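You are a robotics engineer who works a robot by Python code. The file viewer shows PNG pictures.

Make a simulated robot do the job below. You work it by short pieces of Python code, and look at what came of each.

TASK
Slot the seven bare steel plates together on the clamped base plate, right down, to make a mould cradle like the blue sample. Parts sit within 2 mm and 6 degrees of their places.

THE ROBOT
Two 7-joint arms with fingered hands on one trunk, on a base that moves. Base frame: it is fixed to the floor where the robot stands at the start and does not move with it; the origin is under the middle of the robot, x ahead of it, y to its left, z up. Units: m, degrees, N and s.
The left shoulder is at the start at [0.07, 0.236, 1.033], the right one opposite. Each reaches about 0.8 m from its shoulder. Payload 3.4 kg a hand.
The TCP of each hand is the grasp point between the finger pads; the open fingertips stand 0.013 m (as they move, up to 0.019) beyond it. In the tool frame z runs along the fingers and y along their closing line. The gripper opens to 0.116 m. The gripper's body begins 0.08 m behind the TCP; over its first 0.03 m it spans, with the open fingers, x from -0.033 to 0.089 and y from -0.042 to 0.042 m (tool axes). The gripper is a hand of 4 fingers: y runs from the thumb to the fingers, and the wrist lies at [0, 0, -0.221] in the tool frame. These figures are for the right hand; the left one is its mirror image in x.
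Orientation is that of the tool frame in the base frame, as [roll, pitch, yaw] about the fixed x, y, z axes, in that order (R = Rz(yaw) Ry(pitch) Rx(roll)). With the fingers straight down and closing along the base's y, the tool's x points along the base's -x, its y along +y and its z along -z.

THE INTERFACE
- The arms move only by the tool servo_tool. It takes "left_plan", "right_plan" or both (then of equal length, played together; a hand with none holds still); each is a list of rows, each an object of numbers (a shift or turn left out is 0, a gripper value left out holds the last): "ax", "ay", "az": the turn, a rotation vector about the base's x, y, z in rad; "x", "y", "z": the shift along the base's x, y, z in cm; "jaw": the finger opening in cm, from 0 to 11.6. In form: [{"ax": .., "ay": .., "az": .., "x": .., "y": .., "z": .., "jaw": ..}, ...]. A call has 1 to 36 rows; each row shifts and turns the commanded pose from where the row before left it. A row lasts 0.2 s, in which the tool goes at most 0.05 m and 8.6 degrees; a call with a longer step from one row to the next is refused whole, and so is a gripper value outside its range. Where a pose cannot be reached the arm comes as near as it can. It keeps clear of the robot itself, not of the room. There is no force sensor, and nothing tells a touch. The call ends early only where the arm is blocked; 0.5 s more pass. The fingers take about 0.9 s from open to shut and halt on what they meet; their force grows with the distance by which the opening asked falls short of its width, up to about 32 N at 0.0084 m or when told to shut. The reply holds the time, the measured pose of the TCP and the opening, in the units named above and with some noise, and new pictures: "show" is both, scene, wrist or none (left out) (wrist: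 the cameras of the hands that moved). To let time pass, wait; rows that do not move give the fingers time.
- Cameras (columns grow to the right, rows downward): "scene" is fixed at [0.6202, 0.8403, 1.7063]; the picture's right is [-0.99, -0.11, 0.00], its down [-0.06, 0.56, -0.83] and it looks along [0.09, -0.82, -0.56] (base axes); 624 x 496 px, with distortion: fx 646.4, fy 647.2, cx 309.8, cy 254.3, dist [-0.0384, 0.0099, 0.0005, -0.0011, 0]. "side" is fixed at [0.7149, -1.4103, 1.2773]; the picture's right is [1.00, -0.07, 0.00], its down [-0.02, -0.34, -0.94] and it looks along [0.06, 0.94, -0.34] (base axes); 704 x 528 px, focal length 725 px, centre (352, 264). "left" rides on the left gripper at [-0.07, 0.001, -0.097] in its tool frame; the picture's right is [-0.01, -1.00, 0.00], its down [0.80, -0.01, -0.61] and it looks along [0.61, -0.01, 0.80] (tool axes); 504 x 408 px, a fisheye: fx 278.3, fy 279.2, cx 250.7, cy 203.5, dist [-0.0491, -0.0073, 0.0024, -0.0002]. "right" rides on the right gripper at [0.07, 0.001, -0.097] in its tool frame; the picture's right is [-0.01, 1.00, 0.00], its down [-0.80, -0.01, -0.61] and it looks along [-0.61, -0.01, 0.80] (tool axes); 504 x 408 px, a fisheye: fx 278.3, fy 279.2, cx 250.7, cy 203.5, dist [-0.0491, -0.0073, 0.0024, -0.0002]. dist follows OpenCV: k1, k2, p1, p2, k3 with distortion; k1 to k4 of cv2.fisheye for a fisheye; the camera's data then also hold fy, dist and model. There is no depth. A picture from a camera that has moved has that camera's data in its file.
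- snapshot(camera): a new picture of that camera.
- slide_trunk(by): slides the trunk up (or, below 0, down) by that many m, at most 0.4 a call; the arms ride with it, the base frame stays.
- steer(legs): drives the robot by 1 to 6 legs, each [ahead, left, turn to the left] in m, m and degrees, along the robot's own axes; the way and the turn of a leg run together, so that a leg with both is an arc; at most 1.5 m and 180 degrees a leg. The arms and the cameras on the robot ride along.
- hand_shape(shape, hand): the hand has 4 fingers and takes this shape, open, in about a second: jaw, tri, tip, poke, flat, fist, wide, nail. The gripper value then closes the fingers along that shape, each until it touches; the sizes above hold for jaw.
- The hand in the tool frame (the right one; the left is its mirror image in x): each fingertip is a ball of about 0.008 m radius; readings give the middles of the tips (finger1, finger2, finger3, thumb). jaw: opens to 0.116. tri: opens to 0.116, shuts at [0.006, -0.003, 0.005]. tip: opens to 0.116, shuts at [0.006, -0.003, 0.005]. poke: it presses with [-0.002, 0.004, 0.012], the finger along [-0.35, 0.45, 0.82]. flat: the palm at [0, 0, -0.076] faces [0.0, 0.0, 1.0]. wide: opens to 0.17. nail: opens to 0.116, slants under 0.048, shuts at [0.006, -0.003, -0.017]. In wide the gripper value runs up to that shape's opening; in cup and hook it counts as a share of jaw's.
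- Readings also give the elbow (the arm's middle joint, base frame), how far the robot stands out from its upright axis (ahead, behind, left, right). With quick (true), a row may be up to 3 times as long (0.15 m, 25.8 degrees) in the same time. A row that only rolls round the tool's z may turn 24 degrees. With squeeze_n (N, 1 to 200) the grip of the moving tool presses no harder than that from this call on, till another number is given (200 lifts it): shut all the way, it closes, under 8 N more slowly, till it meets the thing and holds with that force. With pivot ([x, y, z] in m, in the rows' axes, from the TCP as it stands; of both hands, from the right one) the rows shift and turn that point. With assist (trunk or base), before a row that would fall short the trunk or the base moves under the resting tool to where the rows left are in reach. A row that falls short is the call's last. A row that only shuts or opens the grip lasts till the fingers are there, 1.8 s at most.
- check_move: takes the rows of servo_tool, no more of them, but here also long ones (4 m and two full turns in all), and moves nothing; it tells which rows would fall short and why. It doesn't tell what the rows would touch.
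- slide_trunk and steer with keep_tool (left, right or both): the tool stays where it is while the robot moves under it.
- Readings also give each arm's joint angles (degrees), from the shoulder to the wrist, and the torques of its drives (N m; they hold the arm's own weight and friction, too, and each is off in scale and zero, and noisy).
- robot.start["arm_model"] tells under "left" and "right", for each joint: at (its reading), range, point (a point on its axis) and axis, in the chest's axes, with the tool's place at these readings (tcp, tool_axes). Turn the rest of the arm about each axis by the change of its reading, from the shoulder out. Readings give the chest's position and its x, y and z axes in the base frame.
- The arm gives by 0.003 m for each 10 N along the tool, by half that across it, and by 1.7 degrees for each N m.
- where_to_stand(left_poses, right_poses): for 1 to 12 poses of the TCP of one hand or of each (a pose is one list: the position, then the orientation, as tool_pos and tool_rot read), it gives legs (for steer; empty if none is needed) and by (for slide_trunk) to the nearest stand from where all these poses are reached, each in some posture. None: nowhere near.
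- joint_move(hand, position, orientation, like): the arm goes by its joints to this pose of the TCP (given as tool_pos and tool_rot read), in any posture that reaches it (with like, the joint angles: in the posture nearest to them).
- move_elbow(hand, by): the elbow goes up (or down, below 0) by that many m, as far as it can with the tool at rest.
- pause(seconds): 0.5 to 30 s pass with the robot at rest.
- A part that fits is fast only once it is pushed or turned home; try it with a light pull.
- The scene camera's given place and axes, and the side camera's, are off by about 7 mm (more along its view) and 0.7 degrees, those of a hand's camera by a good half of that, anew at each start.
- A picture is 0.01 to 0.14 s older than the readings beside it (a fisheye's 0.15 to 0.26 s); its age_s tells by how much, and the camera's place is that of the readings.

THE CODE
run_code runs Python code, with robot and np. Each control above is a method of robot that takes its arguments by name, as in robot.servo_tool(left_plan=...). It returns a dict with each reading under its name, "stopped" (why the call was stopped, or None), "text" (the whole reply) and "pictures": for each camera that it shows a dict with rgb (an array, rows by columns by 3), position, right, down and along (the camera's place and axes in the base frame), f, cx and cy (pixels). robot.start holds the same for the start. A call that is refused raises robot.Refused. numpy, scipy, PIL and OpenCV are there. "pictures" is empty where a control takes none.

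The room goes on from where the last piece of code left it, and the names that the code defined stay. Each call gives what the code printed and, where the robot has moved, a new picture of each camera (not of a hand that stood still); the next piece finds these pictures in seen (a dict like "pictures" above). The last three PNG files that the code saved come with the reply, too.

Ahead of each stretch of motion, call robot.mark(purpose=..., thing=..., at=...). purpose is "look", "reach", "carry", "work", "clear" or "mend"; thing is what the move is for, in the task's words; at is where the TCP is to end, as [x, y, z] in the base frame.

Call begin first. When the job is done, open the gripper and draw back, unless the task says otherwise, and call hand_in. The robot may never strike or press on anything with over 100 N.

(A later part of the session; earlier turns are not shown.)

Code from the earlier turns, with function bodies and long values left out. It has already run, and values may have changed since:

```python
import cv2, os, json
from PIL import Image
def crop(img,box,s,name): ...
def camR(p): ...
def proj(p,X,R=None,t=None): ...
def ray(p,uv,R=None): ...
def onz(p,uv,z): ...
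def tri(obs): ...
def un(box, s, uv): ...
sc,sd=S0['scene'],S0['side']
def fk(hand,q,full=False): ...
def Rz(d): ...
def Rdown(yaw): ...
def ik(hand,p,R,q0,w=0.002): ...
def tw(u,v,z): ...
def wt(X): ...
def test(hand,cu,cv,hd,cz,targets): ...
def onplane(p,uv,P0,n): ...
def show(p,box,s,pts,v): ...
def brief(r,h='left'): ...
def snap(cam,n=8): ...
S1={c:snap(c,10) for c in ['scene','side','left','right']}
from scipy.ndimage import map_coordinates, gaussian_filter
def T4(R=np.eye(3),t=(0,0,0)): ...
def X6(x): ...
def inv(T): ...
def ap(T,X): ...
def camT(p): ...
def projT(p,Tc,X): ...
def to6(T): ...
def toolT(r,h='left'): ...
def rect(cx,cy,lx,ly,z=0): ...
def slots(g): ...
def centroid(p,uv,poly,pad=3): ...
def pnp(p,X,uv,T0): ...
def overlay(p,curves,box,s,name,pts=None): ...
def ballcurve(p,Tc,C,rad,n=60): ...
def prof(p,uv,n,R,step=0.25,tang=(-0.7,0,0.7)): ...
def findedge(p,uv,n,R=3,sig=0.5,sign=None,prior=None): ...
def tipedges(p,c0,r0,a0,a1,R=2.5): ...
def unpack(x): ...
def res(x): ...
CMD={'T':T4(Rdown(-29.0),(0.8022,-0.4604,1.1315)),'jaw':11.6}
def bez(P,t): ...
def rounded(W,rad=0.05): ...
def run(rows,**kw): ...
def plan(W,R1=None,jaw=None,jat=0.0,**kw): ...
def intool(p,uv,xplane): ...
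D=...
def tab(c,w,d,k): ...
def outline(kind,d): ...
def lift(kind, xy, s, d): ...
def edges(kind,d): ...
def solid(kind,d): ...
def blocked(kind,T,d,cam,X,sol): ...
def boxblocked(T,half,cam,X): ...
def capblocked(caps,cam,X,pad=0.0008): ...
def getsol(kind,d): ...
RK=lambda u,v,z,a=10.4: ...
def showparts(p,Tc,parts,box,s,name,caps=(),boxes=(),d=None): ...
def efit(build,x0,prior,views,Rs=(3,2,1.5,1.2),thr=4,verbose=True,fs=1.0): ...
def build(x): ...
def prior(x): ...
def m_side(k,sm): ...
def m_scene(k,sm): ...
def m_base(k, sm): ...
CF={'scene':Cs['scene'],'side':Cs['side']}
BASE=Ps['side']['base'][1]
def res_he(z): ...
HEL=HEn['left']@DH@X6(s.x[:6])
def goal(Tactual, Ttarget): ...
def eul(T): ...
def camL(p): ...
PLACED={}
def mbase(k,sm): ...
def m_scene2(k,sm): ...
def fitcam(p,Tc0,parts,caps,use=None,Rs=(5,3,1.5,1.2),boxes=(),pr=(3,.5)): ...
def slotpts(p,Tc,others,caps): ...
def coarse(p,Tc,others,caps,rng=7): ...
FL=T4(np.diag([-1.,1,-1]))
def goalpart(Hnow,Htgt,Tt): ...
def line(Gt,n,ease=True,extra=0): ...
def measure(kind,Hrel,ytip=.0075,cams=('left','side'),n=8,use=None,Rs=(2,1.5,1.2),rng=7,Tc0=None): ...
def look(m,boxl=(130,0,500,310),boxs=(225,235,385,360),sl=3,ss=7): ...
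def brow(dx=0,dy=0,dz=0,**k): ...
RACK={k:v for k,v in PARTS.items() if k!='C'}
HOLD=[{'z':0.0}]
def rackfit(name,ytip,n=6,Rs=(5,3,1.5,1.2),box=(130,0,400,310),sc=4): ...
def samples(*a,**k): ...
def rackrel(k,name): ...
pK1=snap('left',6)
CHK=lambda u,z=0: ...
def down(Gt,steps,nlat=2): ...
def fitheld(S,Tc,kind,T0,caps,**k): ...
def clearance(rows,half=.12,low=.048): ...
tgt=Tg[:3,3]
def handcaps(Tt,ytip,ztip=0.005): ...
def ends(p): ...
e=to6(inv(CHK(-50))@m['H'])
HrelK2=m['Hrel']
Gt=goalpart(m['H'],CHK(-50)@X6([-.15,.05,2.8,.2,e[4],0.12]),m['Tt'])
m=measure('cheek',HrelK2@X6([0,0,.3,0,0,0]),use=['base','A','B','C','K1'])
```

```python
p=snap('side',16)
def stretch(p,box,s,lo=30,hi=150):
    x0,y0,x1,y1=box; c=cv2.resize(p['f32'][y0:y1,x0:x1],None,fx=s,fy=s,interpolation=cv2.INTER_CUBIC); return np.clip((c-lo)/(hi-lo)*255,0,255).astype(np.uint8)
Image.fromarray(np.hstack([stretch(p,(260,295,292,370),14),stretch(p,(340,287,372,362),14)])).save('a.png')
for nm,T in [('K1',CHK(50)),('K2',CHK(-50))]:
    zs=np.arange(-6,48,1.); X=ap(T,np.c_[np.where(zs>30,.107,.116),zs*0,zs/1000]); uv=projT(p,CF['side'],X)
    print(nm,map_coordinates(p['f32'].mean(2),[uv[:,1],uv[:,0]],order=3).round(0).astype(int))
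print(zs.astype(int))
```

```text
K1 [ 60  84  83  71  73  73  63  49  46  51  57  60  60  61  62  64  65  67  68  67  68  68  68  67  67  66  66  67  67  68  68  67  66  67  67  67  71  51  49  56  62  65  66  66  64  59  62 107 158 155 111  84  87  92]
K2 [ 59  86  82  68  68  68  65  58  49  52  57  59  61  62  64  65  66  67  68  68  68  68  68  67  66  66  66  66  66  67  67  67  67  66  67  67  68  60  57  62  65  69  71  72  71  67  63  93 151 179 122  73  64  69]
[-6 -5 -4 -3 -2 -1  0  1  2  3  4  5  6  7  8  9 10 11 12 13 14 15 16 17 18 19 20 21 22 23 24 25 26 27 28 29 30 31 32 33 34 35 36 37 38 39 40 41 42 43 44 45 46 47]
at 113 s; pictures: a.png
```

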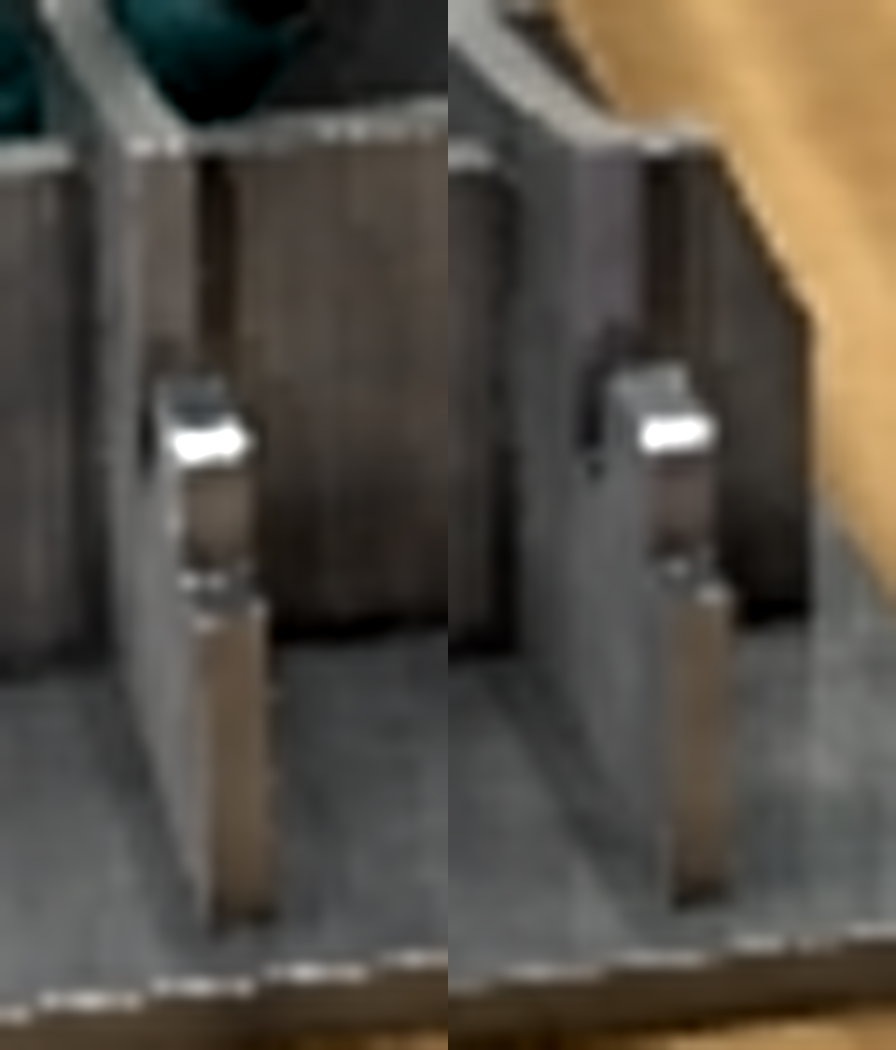

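```python
PLACED['K2']=('cheek',CHK(-50)@X6([0,-.25,0,0,0,0]))
pk=pK1; Tc=camL(pk); caps=handcaps(Tc@inv(HEL),.0075)
Tc,x_,sdv,M=fitcam(pk,Tc,RACK,caps,None,Rs=(4,2.5,1.5,1.2),pr=(2,.12)); print(x_)
def bt(x):
    d=dict(D); d.update(hw=x[6],hl=x[7],tiw=x[8],tl=x[9]); return d,{'l':Tc@X6(x[:6])},{'l':RACK}
x_,sdv,M=efit(bt,np.r_[np.zeros(6),7.3,15,13,68],lambda x:np.r_[x[:3]/2,x[3:6]/.1],{'l':dict(p=pk,caps=caps,sig=.2,sp=1.,mask=lambda k,s:np.abs(s['N'][:,1,2]-1)<.1)},(1.5,1.2,1)); print(x_,sdv); Tc=Tc@X6(x_[:6])
def onzT(p,Tc,uv,z):
    d=ray(p,uv,Tc[:3,:3].T); t=Tc[:3,3]; return t+d*((z-t[2])/d[:,2])[:,None]
T1=RACK['T1'][1]
print('rails',ap(inv(T1),onzT(pk,Tc,np.array([(325,108),(325,125),(311,200),(311,212),(420,276),(420,287)]),0.8702))*1000)
def triT(obs):
    A=np.zeros((3,3)); b=np.zeros(3)
    for p,T,uv in obs:
        d=ray(p,uv,T[:3,:3].T)[0]; M=np.eye(3)-np.outer(d,d); A+=M; b+=M@T[:3,3]
    X=np.linalg.solve(A,b); return X,[(projT(p,T,X)[0]-np.array(uv)).round(1) for p,T,uv in obs]
X,e=triT([(sc,CF['scene'],(237,298)),(sd,CF['side'],(408.5,245)),(pk,Tc,(474,157))]); print('sign bottom',ap(inv(T1),X)*1000,e)
X2,e=triT([(sc,CF['scene'],(148,191)),(sd,CF['side'],(500,97))]); print('sign top',ap(inv(T1),X2)*1000,e)
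crop(pk['rgb'],(300,30,504,310),4,'a.png')
```

```text
l/T2:205:0.18 l/T1:263:0.14
[-0.8831  1.2334 -0.0987  0.1293 -0.0492 -0.11  ]
l/T2:264:0.08 l/T1:371:0.05
[ 0.1109  0.0681  0.2706  0.0593  0.0341 -0.0034  7.2442 14.8867 12.8527 67.5479] [0.0796 0.1189 0.1655 0.0286 0.0468 0.0352 0.0324 0.049  0.0088 0.1294]
rails [[  37.2441   89.0125   -5.9931]
 [  27.4989   87.9102   -5.9931]
 [ -22.5427   89.8008   -5.9931]
 [ -32.1594   88.4473   -5.9931]
 [-114.8461  -41.3499   -5.9931]
 [-135.4901  -52.8453   -5.9931]]
sign bottom [ 10.1779 -54.565  -19.5098] [array([-0.8,  0.3]), array([-0. ,  0.4]), array([0.2, 2.4])]
sign top [157.3867 -72.5541 235.2403] [array([0.4, 0.4]), array([ 0.5, -0.4])]
at 113 s; pictures: a.png
```

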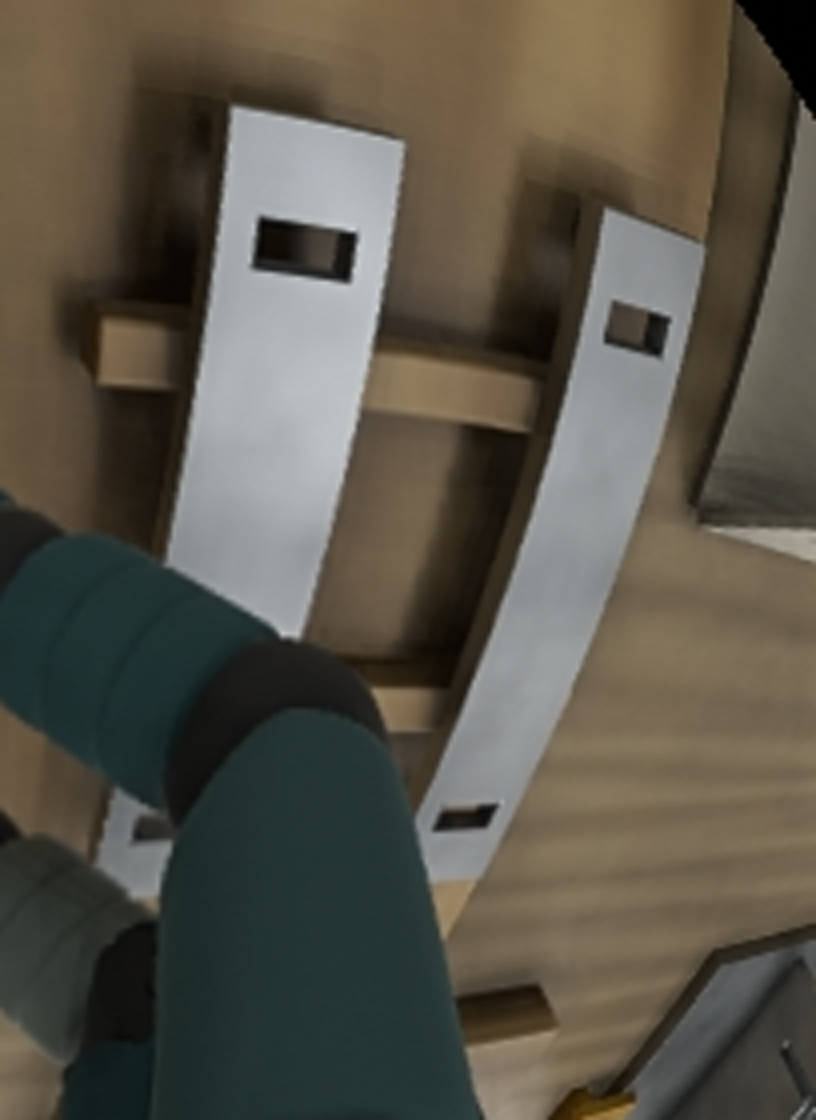

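```python
print('rails',ap(inv(T1),onzT(pk,Tc,np.array([(392.5,116.6),(391,132.6),(403,201.6),(403,212.2)]),0.8702))*1000)
D.update(hw=7.2,hl=15.1,tl=67.8); BLK=[]
robot.mark(purpose='clear',thing='second long curved steel plate',at=[float(a) for a in tgt+[0,0,.05]])
r=run([brow(dz=2.5),{'jaw':1.8}])
pT=ap(RACK['T2'][1],[0,0,.002]); off=np.array([.0018,.0015,0]); p0=CMD['T'][:3,3].copy()
robot.mark(purpose='reach',thing='first flat steel tie plate',at=[float(a) for a in pT])
rows=plan([p0+[0,0,.115],(0.775,-0.29,1.045),pT+off+[0,0,.15],pT+off+[0,0,.022]],Rdown(10.5),jaw=3.6,jat=.4,v0=.007,v1=.004,acc=.010,rad=[.06,.1,.07],rot=(.15,.8))
print(len(rows),robot.check_move(left_plan=rows)['text']); clearance(rows,.035,.013)
r=run(rows+HOLD*3); print(r['left_fingertips'])
k1=rackfit('T2',.026)
```

```text
rails [[ 36.6732  47.3369  -5.9931]
 [ 26.6112  46.0675  -5.9931]
 [-23.2939  20.7584  -5.9931]
 [-32.8333  17.059   -5.9931]]
t 114.4 stopped None pos [0.6555, -0.5216, 0.8969] rot [179.1, 0.0, 100.5] w 0.0193
 q [86.8, 25.6, -101.9, 99.8, -96.2, 77.7, -65.2] tau [11.95, 0.09, 6.28, 0.8, -0.12, -0.02, 0.0] chest [0.2483, -0.3586, 1.2086] base [0.2475, -0.3557, -29.2]
 meas-cmd mm [ 0.5 -2.2  0. ] deg [-0.02  0.07 -0.26]
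26 every row is in reach
left fingertips at the last pose, as now bent (base frame): [[0.882, -0.078, 0.896], [0.845, -0.085, 0.897], [0.851, -0.12, 0.897], [0.888, -0.114, 0.896]]
[228. 228. 228. 228. 223. 205. 179. 151. 125. 101.  80.  63.  53.  51.  57.  72.  92. 116. 133. 143. 147. 148. 148. 148. 148. 148.]
t 121.0 stopped None pos [0.8682, -0.1011, 0.9002] rot [179.9, -0.1, -169.4] w 0.0352
 q [82.8, 84.9, -97.2, 87.0, -89.9, 75.7, -48.3] tau [6.78, 0.9, 6.84, 0.64, -0.09, 0.02, 0.07] chest [0.2503, -0.357, 1.2092] base [0.2475, -0.3557, -29.2]
 meas-cmd mm [ 1.6 -5.   0. ] deg [0.08 0.12 0.1 ]
[[-0.0185, 0.0257, 0.0045], [0.0182, 0.0261, 0.0056], [0.0194, -0.0258, 0.0037], [-0.0181, -0.0261, 0.0052]]
coarse (np.float64(8.784138482194546), np.float64(-0.5), np.float64(2.0))
l/T2:305:0.22 l/T1:204:0.31
cam [ 0.06 -1.05  1.03 -0.28  0.06 -0.2 ]
l/T2:307:0.22
part [-0.03  0.03 -0.15  0.46  0.05  0.03] tool in part frame [ 0.5   0.07 24.37 -0.45  0.31  0.03] cmd-actual [ 1.3  1.5 -0.2]
at 121 s; pictures: scene, left, side, a.png
```

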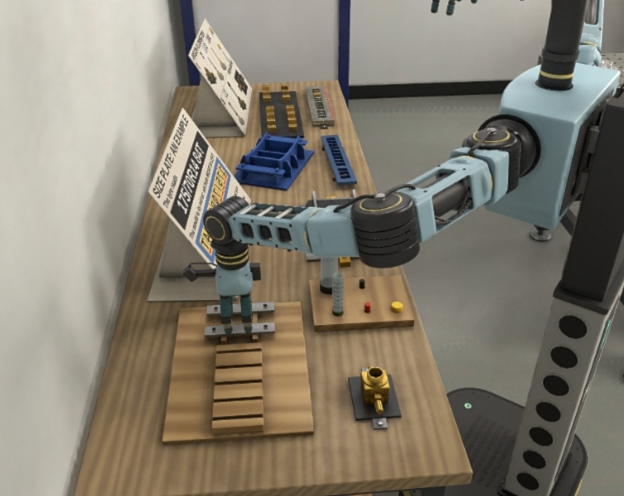

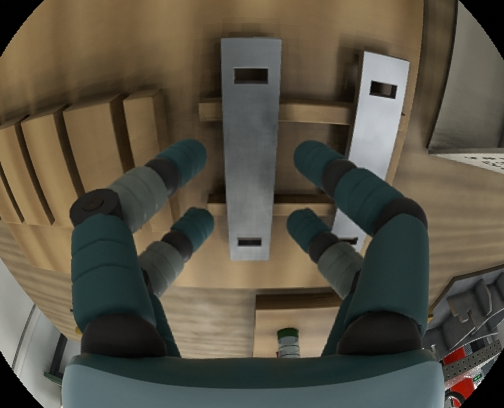

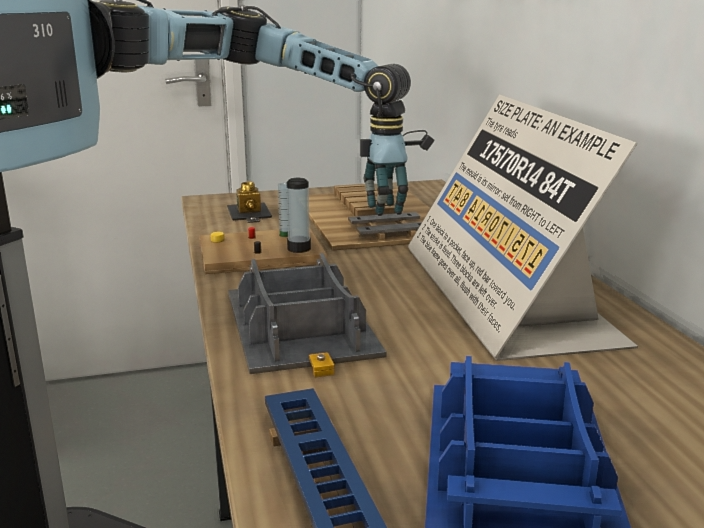

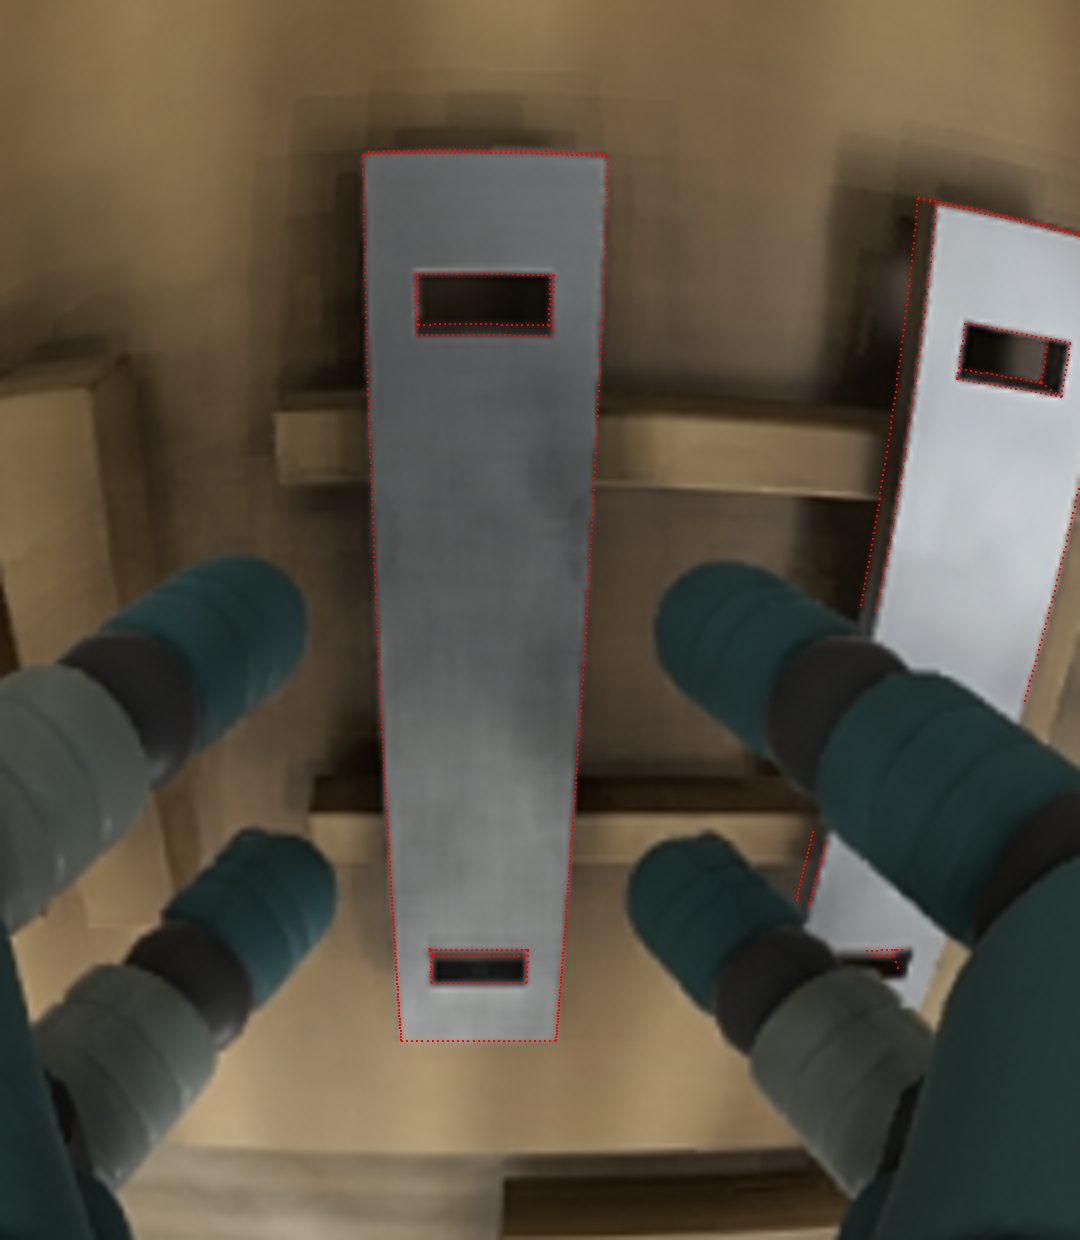

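```python
p=k1['p']; Tc=k1['Tc']; Ht=RACK['T2'][1]
g=p['f32'].mean(2)
for col in (208,214,290,305):
    out=[]
    for r0 in ([102,121,203,215] if col>214 else [102,120,203,215]):
        uv=np.array([[col,r0+(.06*(col-280) if col>280 and r0<150 else 0)]],float); off_,st=findedge(p,uv,np.array([[0,1.]]),3)
        out.append(ap(inv(Ht),onzT(p,Tc,uv+[0,off_[0]],0.8702))[0,0]*1000)
    print(col,np.round(out,1))
print('ends',ap(inv(Ht),onzT(p,Tc,np.array([(199,110),(207.3,208)]),0.8702))*1000)
Image.fromarray(stretch(p,(190,85,350,230),7,10,170)).save('a.png')
Image.fromarray(stretch(S1['side'],(335,200,430,250),12,10,190)).save('b.png')
```

```text
208 [ 35.6  26.2 -24.7 -33.3]
214 [ 35.7  26.2 -24.7 -34. ]
290 [ 35.2  26.  -24.3 -32.5]
305 [ 35.3  26.1 -24.4 -35.9]
ends [[ 31.8657  24.8691  -5.9931]
 [-28.6034  25.086   -5.9931]]
at 121 s; pictures: a.png, b.png
```

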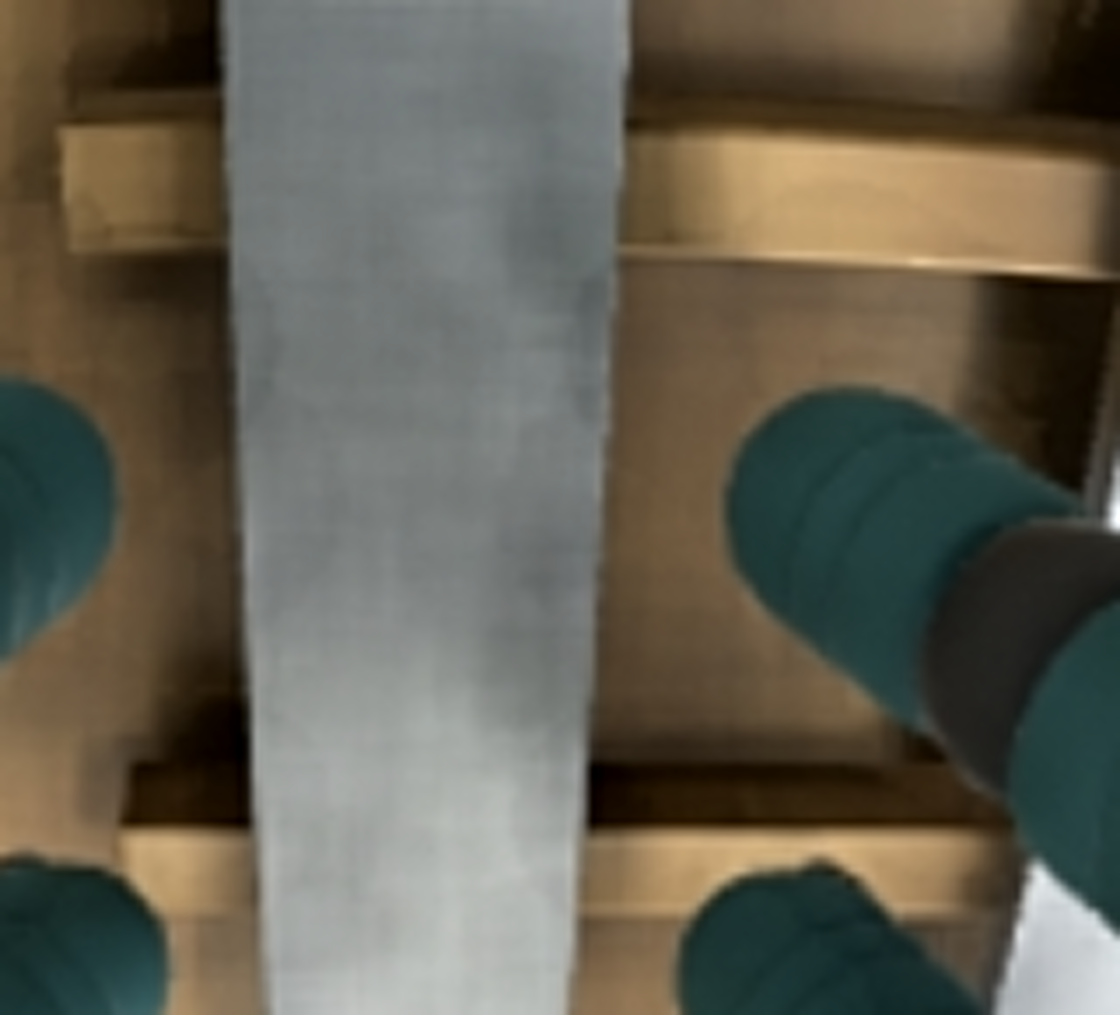

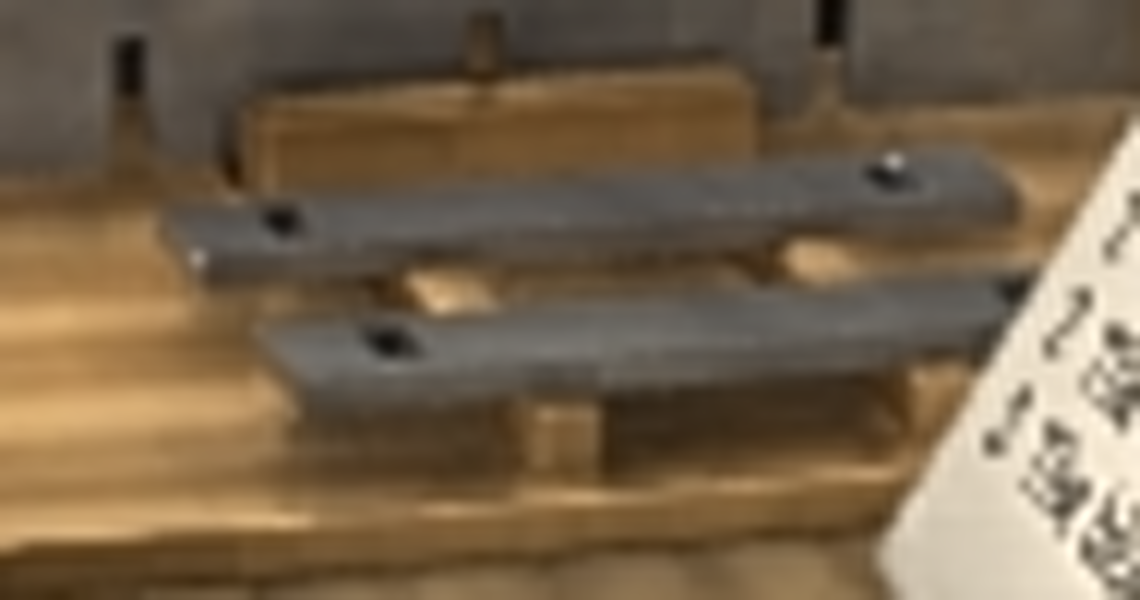

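```python
Gt=CMD['T'].copy(); Gt[:3,3]+=RACK['T2'][1][:3,:3]@np.array([0.2,-0.1,-21.3])/1000
rows=down(Gt,[3,5,6,4.5,2,1]); rows[0]['jaw']=3.15
r=run(rows+HOLD*3); print(r['left_fingertips'])
k2=rackfit('T2',.024); print(to6(inv(RACK['T2'][1])@k2['Tt']@FL))
pp=snap('side',8); crop(pp['rgb'],(340,180,430,250),10,'b.png')
```

```text
t 122.9 stopped None pos [0.8679, -0.1008, 0.8795] rot [179.9, -0.1, -169.4] w 0.0314
 q [80.4, 83.7, -98.3, 85.5, -89.7, 72.2, -48.6] tau [7.07, 2.1, 5.97, 0.36, -0.1, 0.03, -0.02] chest [0.2503, -0.357, 1.2092] base [0.2475, -0.3557, -29.2]
 meas-cmd mm [ 1.1 -4.6  0.6] deg [0.08 0.12 0.1 ]
[[-0.0188, 0.024, 0.0043], [0.0187, 0.0245, 0.004], [0.0186, -0.0233, 0.0048], [-0.0179, -0.0226, 0.005]]
coarse (np.float64(8.610760803779817), np.float64(-1.0), np.float64(0.5))
l/T2:366:0.21 l/T1:201:0.36
cam [ 0.28 -0.31  1.27  0.07  0.01 -0.19]
l/T2:366:0.20
part [-0.04  0.01 -0.13  0.17  0.07  0.03] tool in part frame [ 0.03 -0.57  2.87 -0.05  0.04 -0.03] cmd-actual [ 1.9  2.  -0. ]
[-0.0017 -0.5673  2.7436  0.1264  0.1087 -0.0015]
at 123 s; pictures: scene, left, side, a.png, b.png
```

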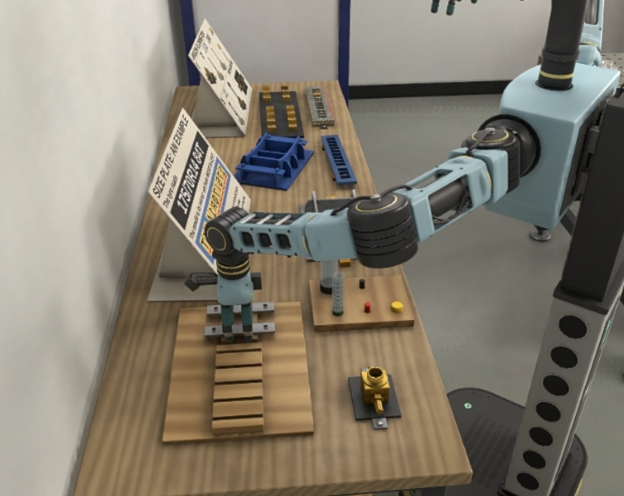

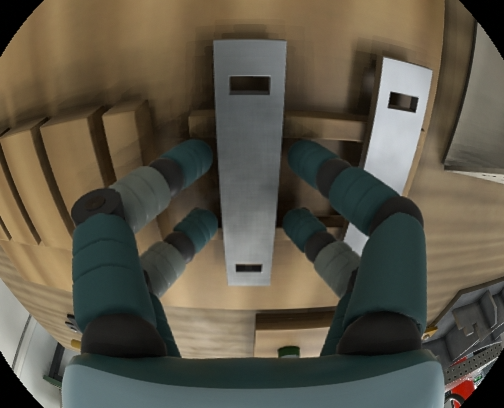

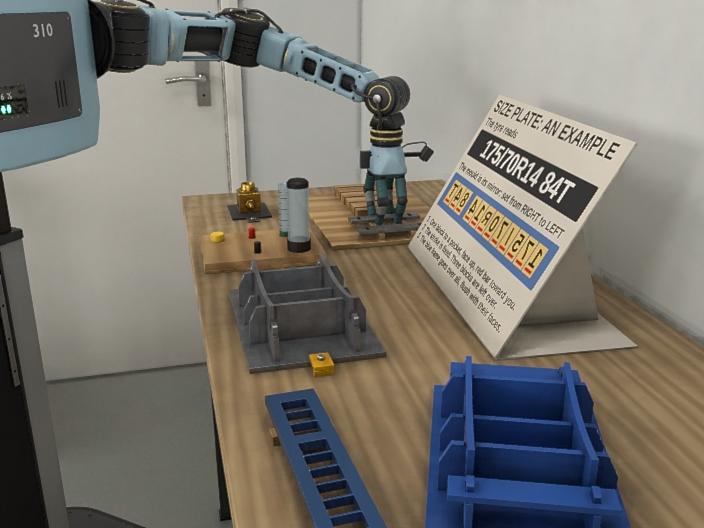

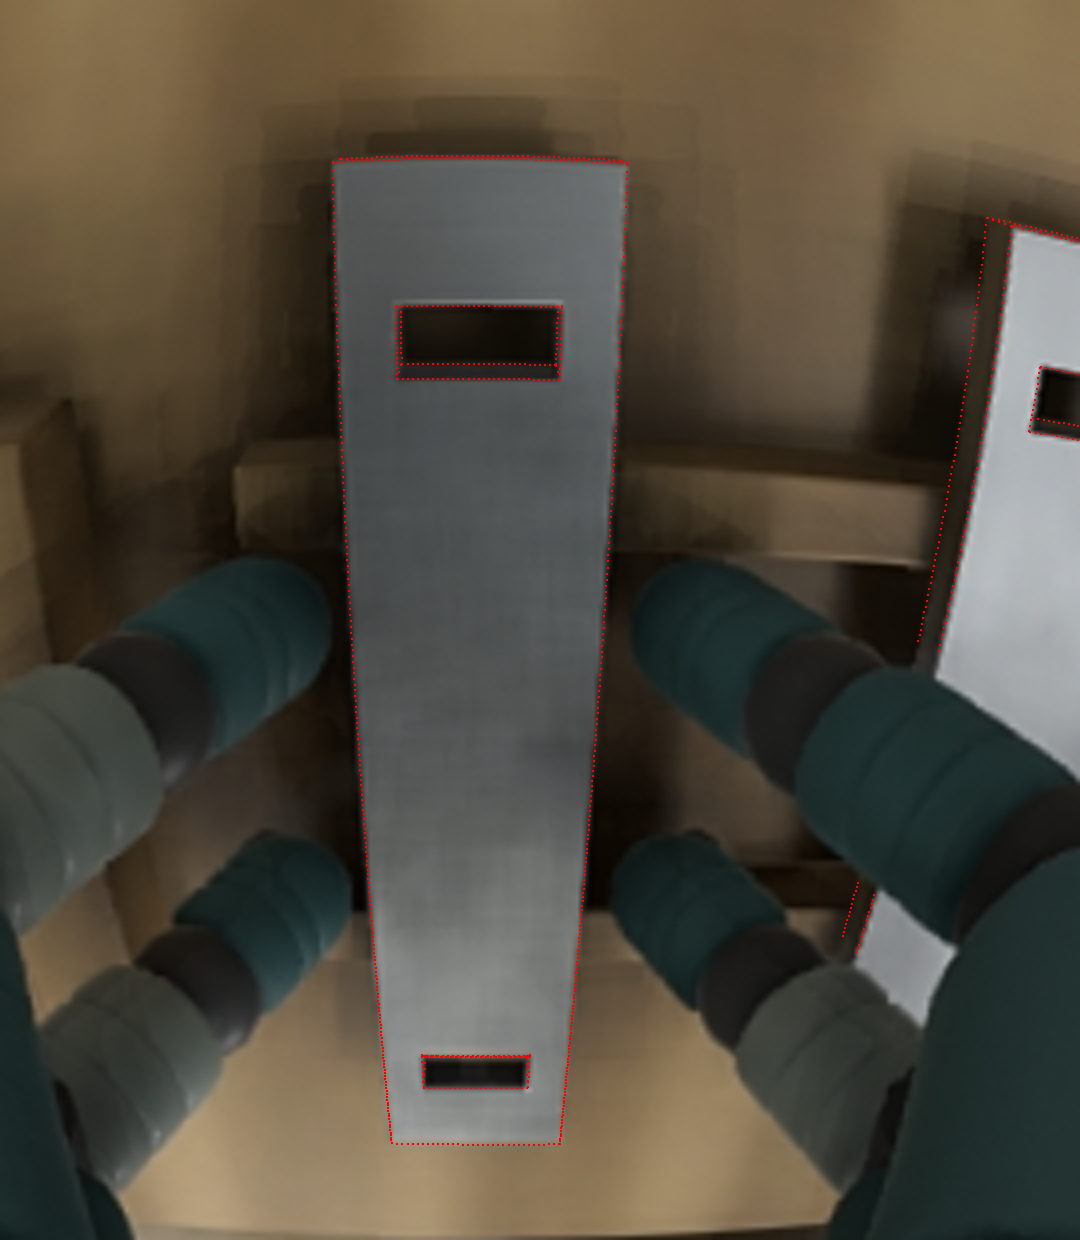

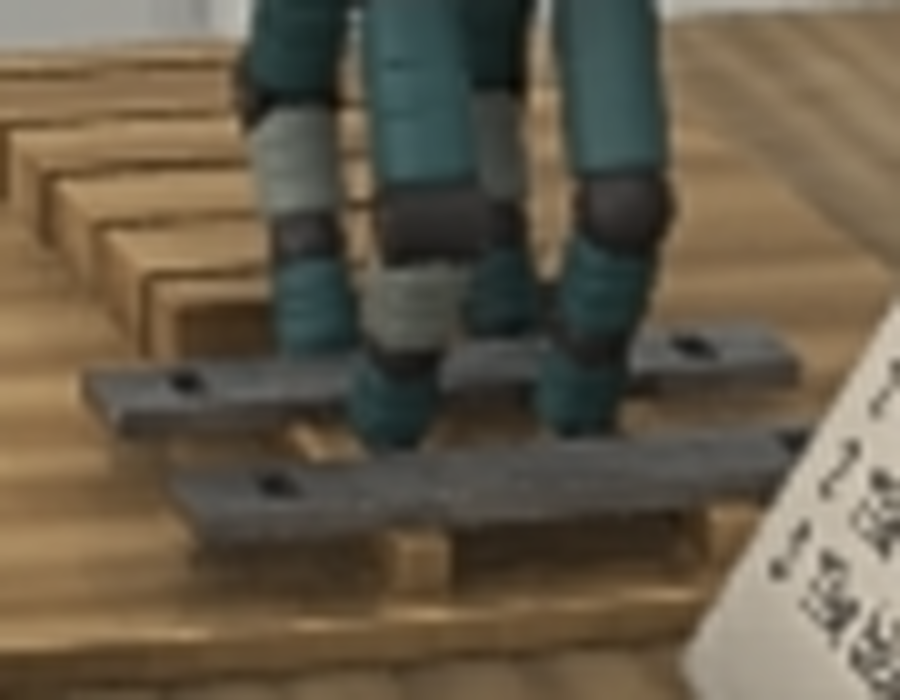

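```python
r=run([{'x':0.04,'y':0.02,'z':-0.12},{'z':0.0},{'jaw':0.0}],squeeze_n=14); print(r['left_fingertips'])
r2=None
def heldinrack(name,ytip,ztip=.004,n=6):
    p=snap('left',n); Tc=camL(p); kind,T=RACK[name]; caps=handcaps(Tc@inv(HEL),ytip,ztip)
    H0=Tc@inv(k2['Tc'])@k2['H']@X6([0,0,1,0,0,0])
    x_,sdv,M=efit(lambda x:(D,{'l':Tc},{'l':{name:(kind,H0@X6(x))}}),np.zeros(6),lambda x:x/[2,2,2,2,1,1],{'l':dict(p=p,caps=caps,sig=.25)},(5,3,2,1.2))
    H=H0@X6(x_); print('tool in part',to6(inv(H)@Tc@inv(HEL)@FL).round(2),sdv.round(2))
    showparts(p,Tc,{name:(kind,H)},(130,0,400,310),4,'a.png',caps); return inv(Tc)@H
HrelT=heldinrack('T2',.019)
pp=snap('side',8); crop(pp['rgb'],(340,180,430,250),10,'b.png')
```

```text
t 124.2 stopped None pos [0.8678, -0.0987, 0.8789] rot [179.9, -0.1, -169.4] w 0.0207
 q [80.2, 83.5, -98.4, 85.2, -89.6, 72.0, -48.7] tau [6.94, 1.2, 5.88, -0.2, -0.12, -0.14, 0.07] chest [0.2499, -0.3569, 1.2091] base [0.2475, -0.3557, -29.2]
 meas-cmd mm [ 0.6 -2.7  1.2] deg [0.08 0.12 0.1 ]
[[-0.0187, 0.0189, 0.0055], [0.0198, 0.0189, 0.0047], [0.0192, -0.0191, 0.0054], [-0.0182, -0.0187, 0.0049]]
l/T2:318:0.23
tool in part [ 0.35 -0.68  2.21  0.02 -0.06 -0.34] [0.03 0.02 0.06 0.41 0.05 0.02]
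at 124 s; pictures: scene, left, side, a.png, b.png
```

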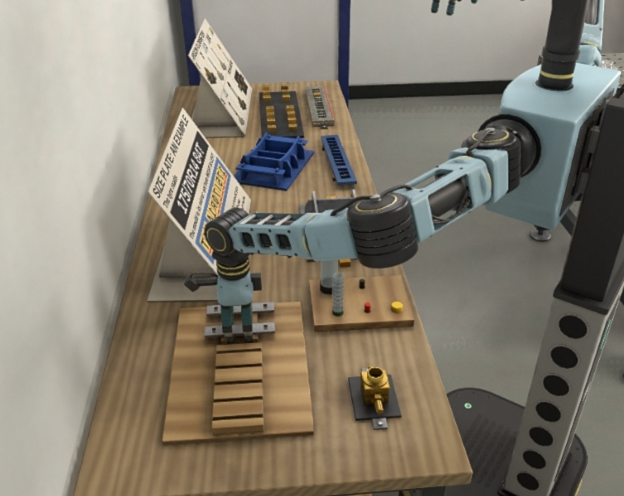

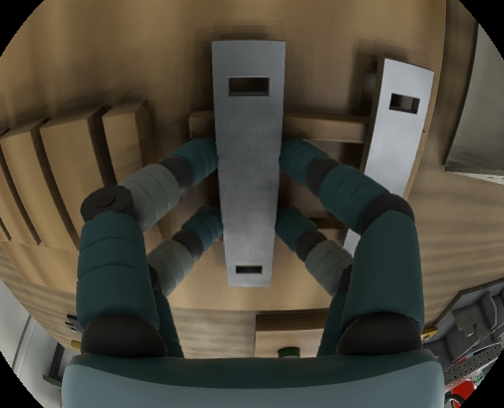

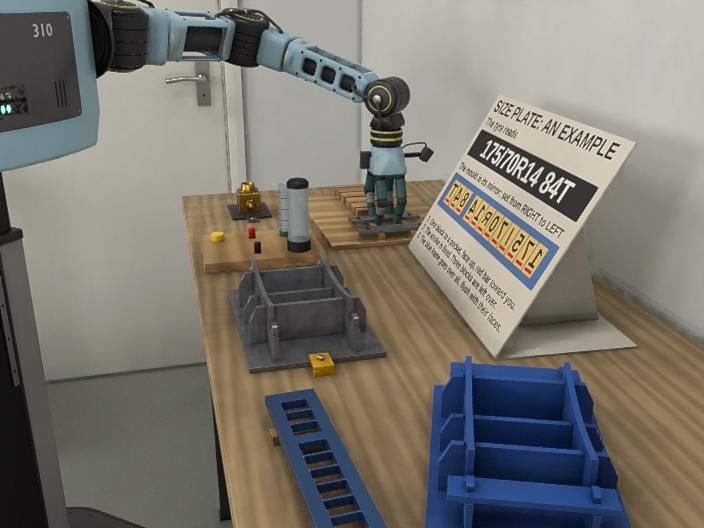

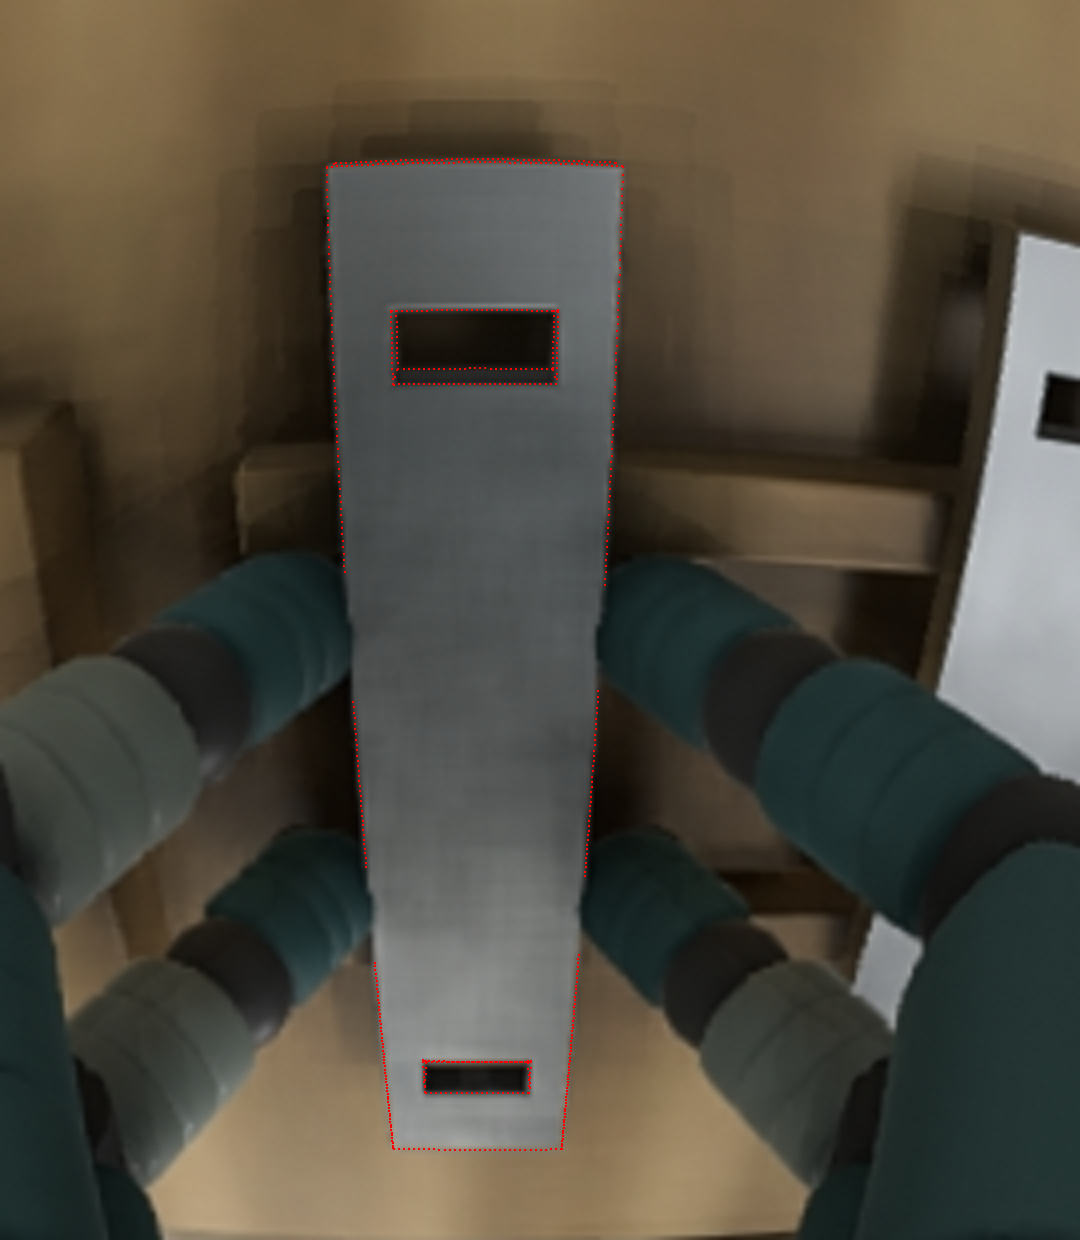

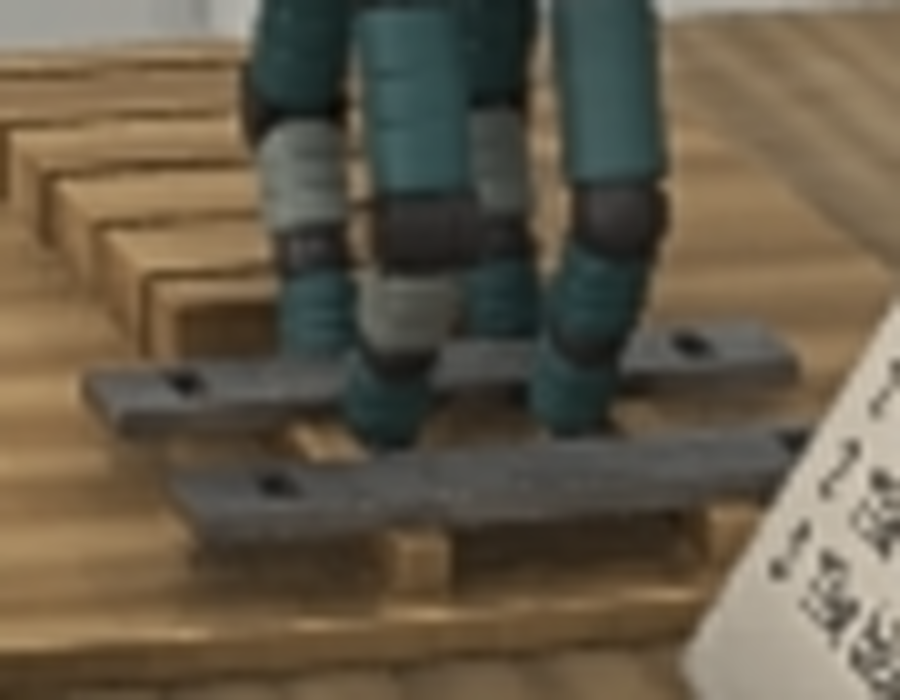

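```python
ps=snap('side',16)
def bk(x):
    P_={'base':('base',BASE),**PLACED}
    P_['K1']=('cheek',CHK(50)@X6([x[0],x[1],x[2],x[3],0,x[4]])); P_['K2']=('cheek',CHK(-50)@X6([x[5],x[6],x[7],x[8],0,x[9]]))
    return D,{'side':CF['side']@X6([0,0,0,x[10],x[11],x[12]])},{'side':P_}
x_,sdv,M=efit(bk,np.zeros(13),lambda x:x/[.3,.5,.5,.5,.4,.3,.5,.5,.5,.4,.03,.03,.05],{'side':dict(p=ps,sig=.3,near=1.2,thr=3,sp=1.,mask=mbase)},(1.5,1.2,1))
print(x_.round(2),sdv.round(2))
_,_,P_=bk(x_)
for k in('K1','K2'): print(k,(ap(inv(BASE)@P_['side'][k][1],[[-.101,0,.042],[.101,0,.042]])*1000).round(2).tolist())
del RACK['T2']
p0=CMD['T'][:3,3].copy(); Tg=BASE@X6([0.5,101-2.3-.7+1,38.2,0,0,-.6])@FL; tgt=Tg[:3,3]
rows=plan([p0+[0,0,.145],(0.775,-0.24,1.05),tgt+[0,0,.15],tgt+[0,0,.024]],Tg[:3,:3],v0=.004,v1=.004,acc=.008,rad=[.06,.08,.06],rot=(.2,.8))
print(len(rows),robot.check_move(left_plan=rows)['text']); clearance(rows,.07,.013)
```

```text
side/base:155:0.13 side/C:209:0.14 side/A:322:0.19 side/B:201:0.11 side/K1:196:0.18 side/K2:186:0.20
[-0.12  0.14  0.68  0.34  0.29 -0.21 -0.14  1.09  0.26  0.01  0.   -0.01 -0.05] [0.29 0.17 0.17 0.18 0.05 0.29 0.13 0.18 0.14 0.05 0.   0.   0.02]
K1 [[49.38, 101.12, 42.68], [50.41, -100.88, 42.68]]
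K2 [[-50.34, 101.21, 43.09], [-50.32, -100.79, 43.09]]
18 every row is in reach
left fingertips at the last pose, as now bent (base frame): [[0.702, -0.388, 0.915], [0.664, -0.394, 0.915], [0.671, -0.432, 0.915], [0.708, -0.424, 0.915]]
[115. 115. 115. 115. 112. 100.  76.  48.  47.  54.  76. 105. 130. 137. 138. 138. 138. 138.]
at 124 s; pictures: scene, side
```

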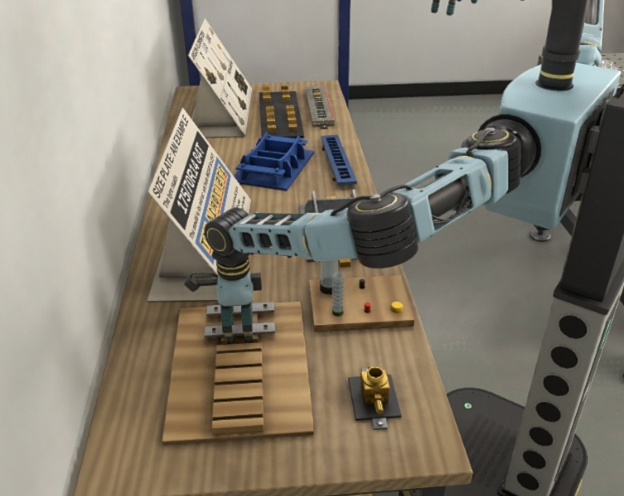

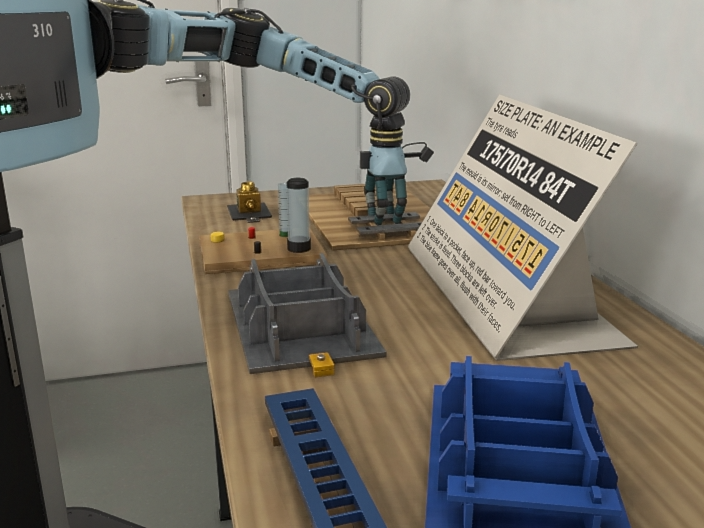

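```python
PLACED['K1']=('cheek',CHK(50)@X6([0,0.05,0.3,0,0,.27])); PLACED['K2']=('cheek',CHK(-50)@X6([0,-.3,0.4,0,0,0]))
robot.mark(purpose='carry',thing='first flat steel tie plate',at=[float(a) for a in tgt])
r=run(rows+HOLD*3); print(r['left_fingertips'])
def tiemeasure(Hrel,ytip=.019,n=8,Tc0=None,box=(130,0,470,310),s=3):
    p=snap('left',n); Tc=camL(p) if Tc0 is None else Tc0
    st={'base':('base',BASE),**PLACED}
    if Tc0 is None:
        caps=handcaps(Tc@inv(HEL),ytip); P_={**st,'h':('tie',Tc@Hrel)}
        g=gaussian_filter(p['f32'].mean(2),.9); gy,gx=np.gradient(g); best=(-1,)
        Tc[:3,3]+=BASE[:3,:3]@[.001,.004,0]; P_['h']=('tie',Tc@Hrel); caps=handcaps(Tc@inv(HEL),ytip)
        sms=[samples(p,Tc,k_,T_,D,[w for j,w in P_.items() if j!=nm],caps,sp=2.) for nm,(k_,T_) in st.items()]
        X=np.vstack([s_['X'] for s_ in sms]); N_=np.vstack([s_['n'] for s_ in sms])
        for a in np.arange(-4,4.1,.5):
            for b in np.arange(-4,4.1,.5):
                for c in (-1.5,0,1.5):
                    dv=BASE[:3,:3]@[a/1000,b/1000,c/1000]; uv=projT(p,Tc,X-dv)
                    s_=np.sqrt(np.abs(map_coordinates(gx,[uv[:,1],uv[:,0]],order=1)*N_[:,0]+map_coordinates(gy,[uv[:,1],uv[:,0]],order=1)*N_[:,1])).mean()
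                    if s_>best[0]: best=(s_,a,b,c,dv)
        Tc[:3,3]+=best[4]; print('coarse',np.round(best[:4],2))
    caps=handcaps(Tc@inv(HEL),ytip); H0=Tc@Hrel
    def b(x):
        P_=dict(st); C_=Tc@X6(x[:6])
        for i,k in enumerate(('K1','K2')): P_[k]=('cheek',st[k][1]@X6([x[12+5*i],x[13+5*i],x[14+5*i],x[15+5*i],0,x[16+5*i]]))
        P_['h']=('tie',C_@Hrel@X6(x[6:12])); return D,{'l':C_},{'l':P_}
    x,sdv,M=efit(b,np.zeros(22),lambda x:x/np.r_[2,2,2,.3,.3,.3,1.5,1.5,1.5,1,1,1,[.25,.2,.4,.3,.08]*2],{'l':dict(p=p,caps=caps,sig=.25,thr=3,mask=mbase)},(2.5,1.5,1.2,1))
    _,C_,P_=b(x); Tc=C_['l']; P_=P_['l']; H=P_['h'][1]; Tt=Tc@inv(HEL)
    print('tool',to6(inv(BASE)@Tt@FL).round(2),'cmd',to6(inv(BASE)@CMD['T']@FL).round(2))
    e=to6(inv(BASE)@H); print('tie',e.round(2),'slip',x[6:12].round(2),'cheeks',x[12:].round(2))
    sg=-np.sign(e[1]); peg=np.array([ap(inv(H)@P_[k][1],[sg*.101,0,.042])*1000 for k in('K1','K2')])
    print('peg tops in tie frame',peg.round(2).tolist(),'gap under tie',(-6-peg[:,2]).round(2))
    showparts(p,Tc,P_,box,s,'a.png',handcaps(Tt,ytip))
    return dict(p=p,Tc=Tc,Tt=Tt,H=H,Hrel=inv(Tc)@H,peg=peg,P=P_)
t1=tiemeasure(HrelT)
```

```text
t 129.3 stopped None pos [0.6868, -0.41, 0.9207] rot [179.9, -0.1, -169.4] w 0.022
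 q [82.6, 51.1, -94.6, 116.9, -98.9, 83.0, 16.1] tau [10.08, 0.75, 6.68, 1.1, -0.11, -0.02, -0.05] chest [0.25, -0.3586, 1.2106] base [0.2475, -0.3557, -29.2]
 meas-cmd mm [ 0.3 -3.7  0.8] deg [0.08 0.12 0.23]
[[-0.0187, 0.0189, 0.0055], [0.0191, 0.0188, 0.0045], [0.019, -0.018, 0.0044], [-0.0183, -0.017, 0.0041]]
coarse [ 3.7 -2.5  1.5  0. ]
l/base:215:0.22 l/C:192:0.31 l/A:164:0.11 l/B:179:0.20 l/K1:258:0.13 l/K2:124:0.19 l/h:294:0.22
tool [ -0.99 101.17  61.64  -0.31  -0.09  -0.25] cmd [ 0.5 99.  62.2  0.   0.  -0.6]
tie [ -1.33 101.76  60.09  -0.87   0.03   0.21] slip [-0.   -0.08  0.66 -0.55  0.07  0.12] cheeks [ 0.15  0.19 -1.34  0.33  0.03 -0.38  0.28 -0.19 -0.07 -0.11]
peg tops in tie frame [[50.8, -0.81, -19.11], [-48.44, 0.07, -17.91]] gap under tie [13.11 11.91]
at 129 s; pictures: scene, left, side, a.png
```

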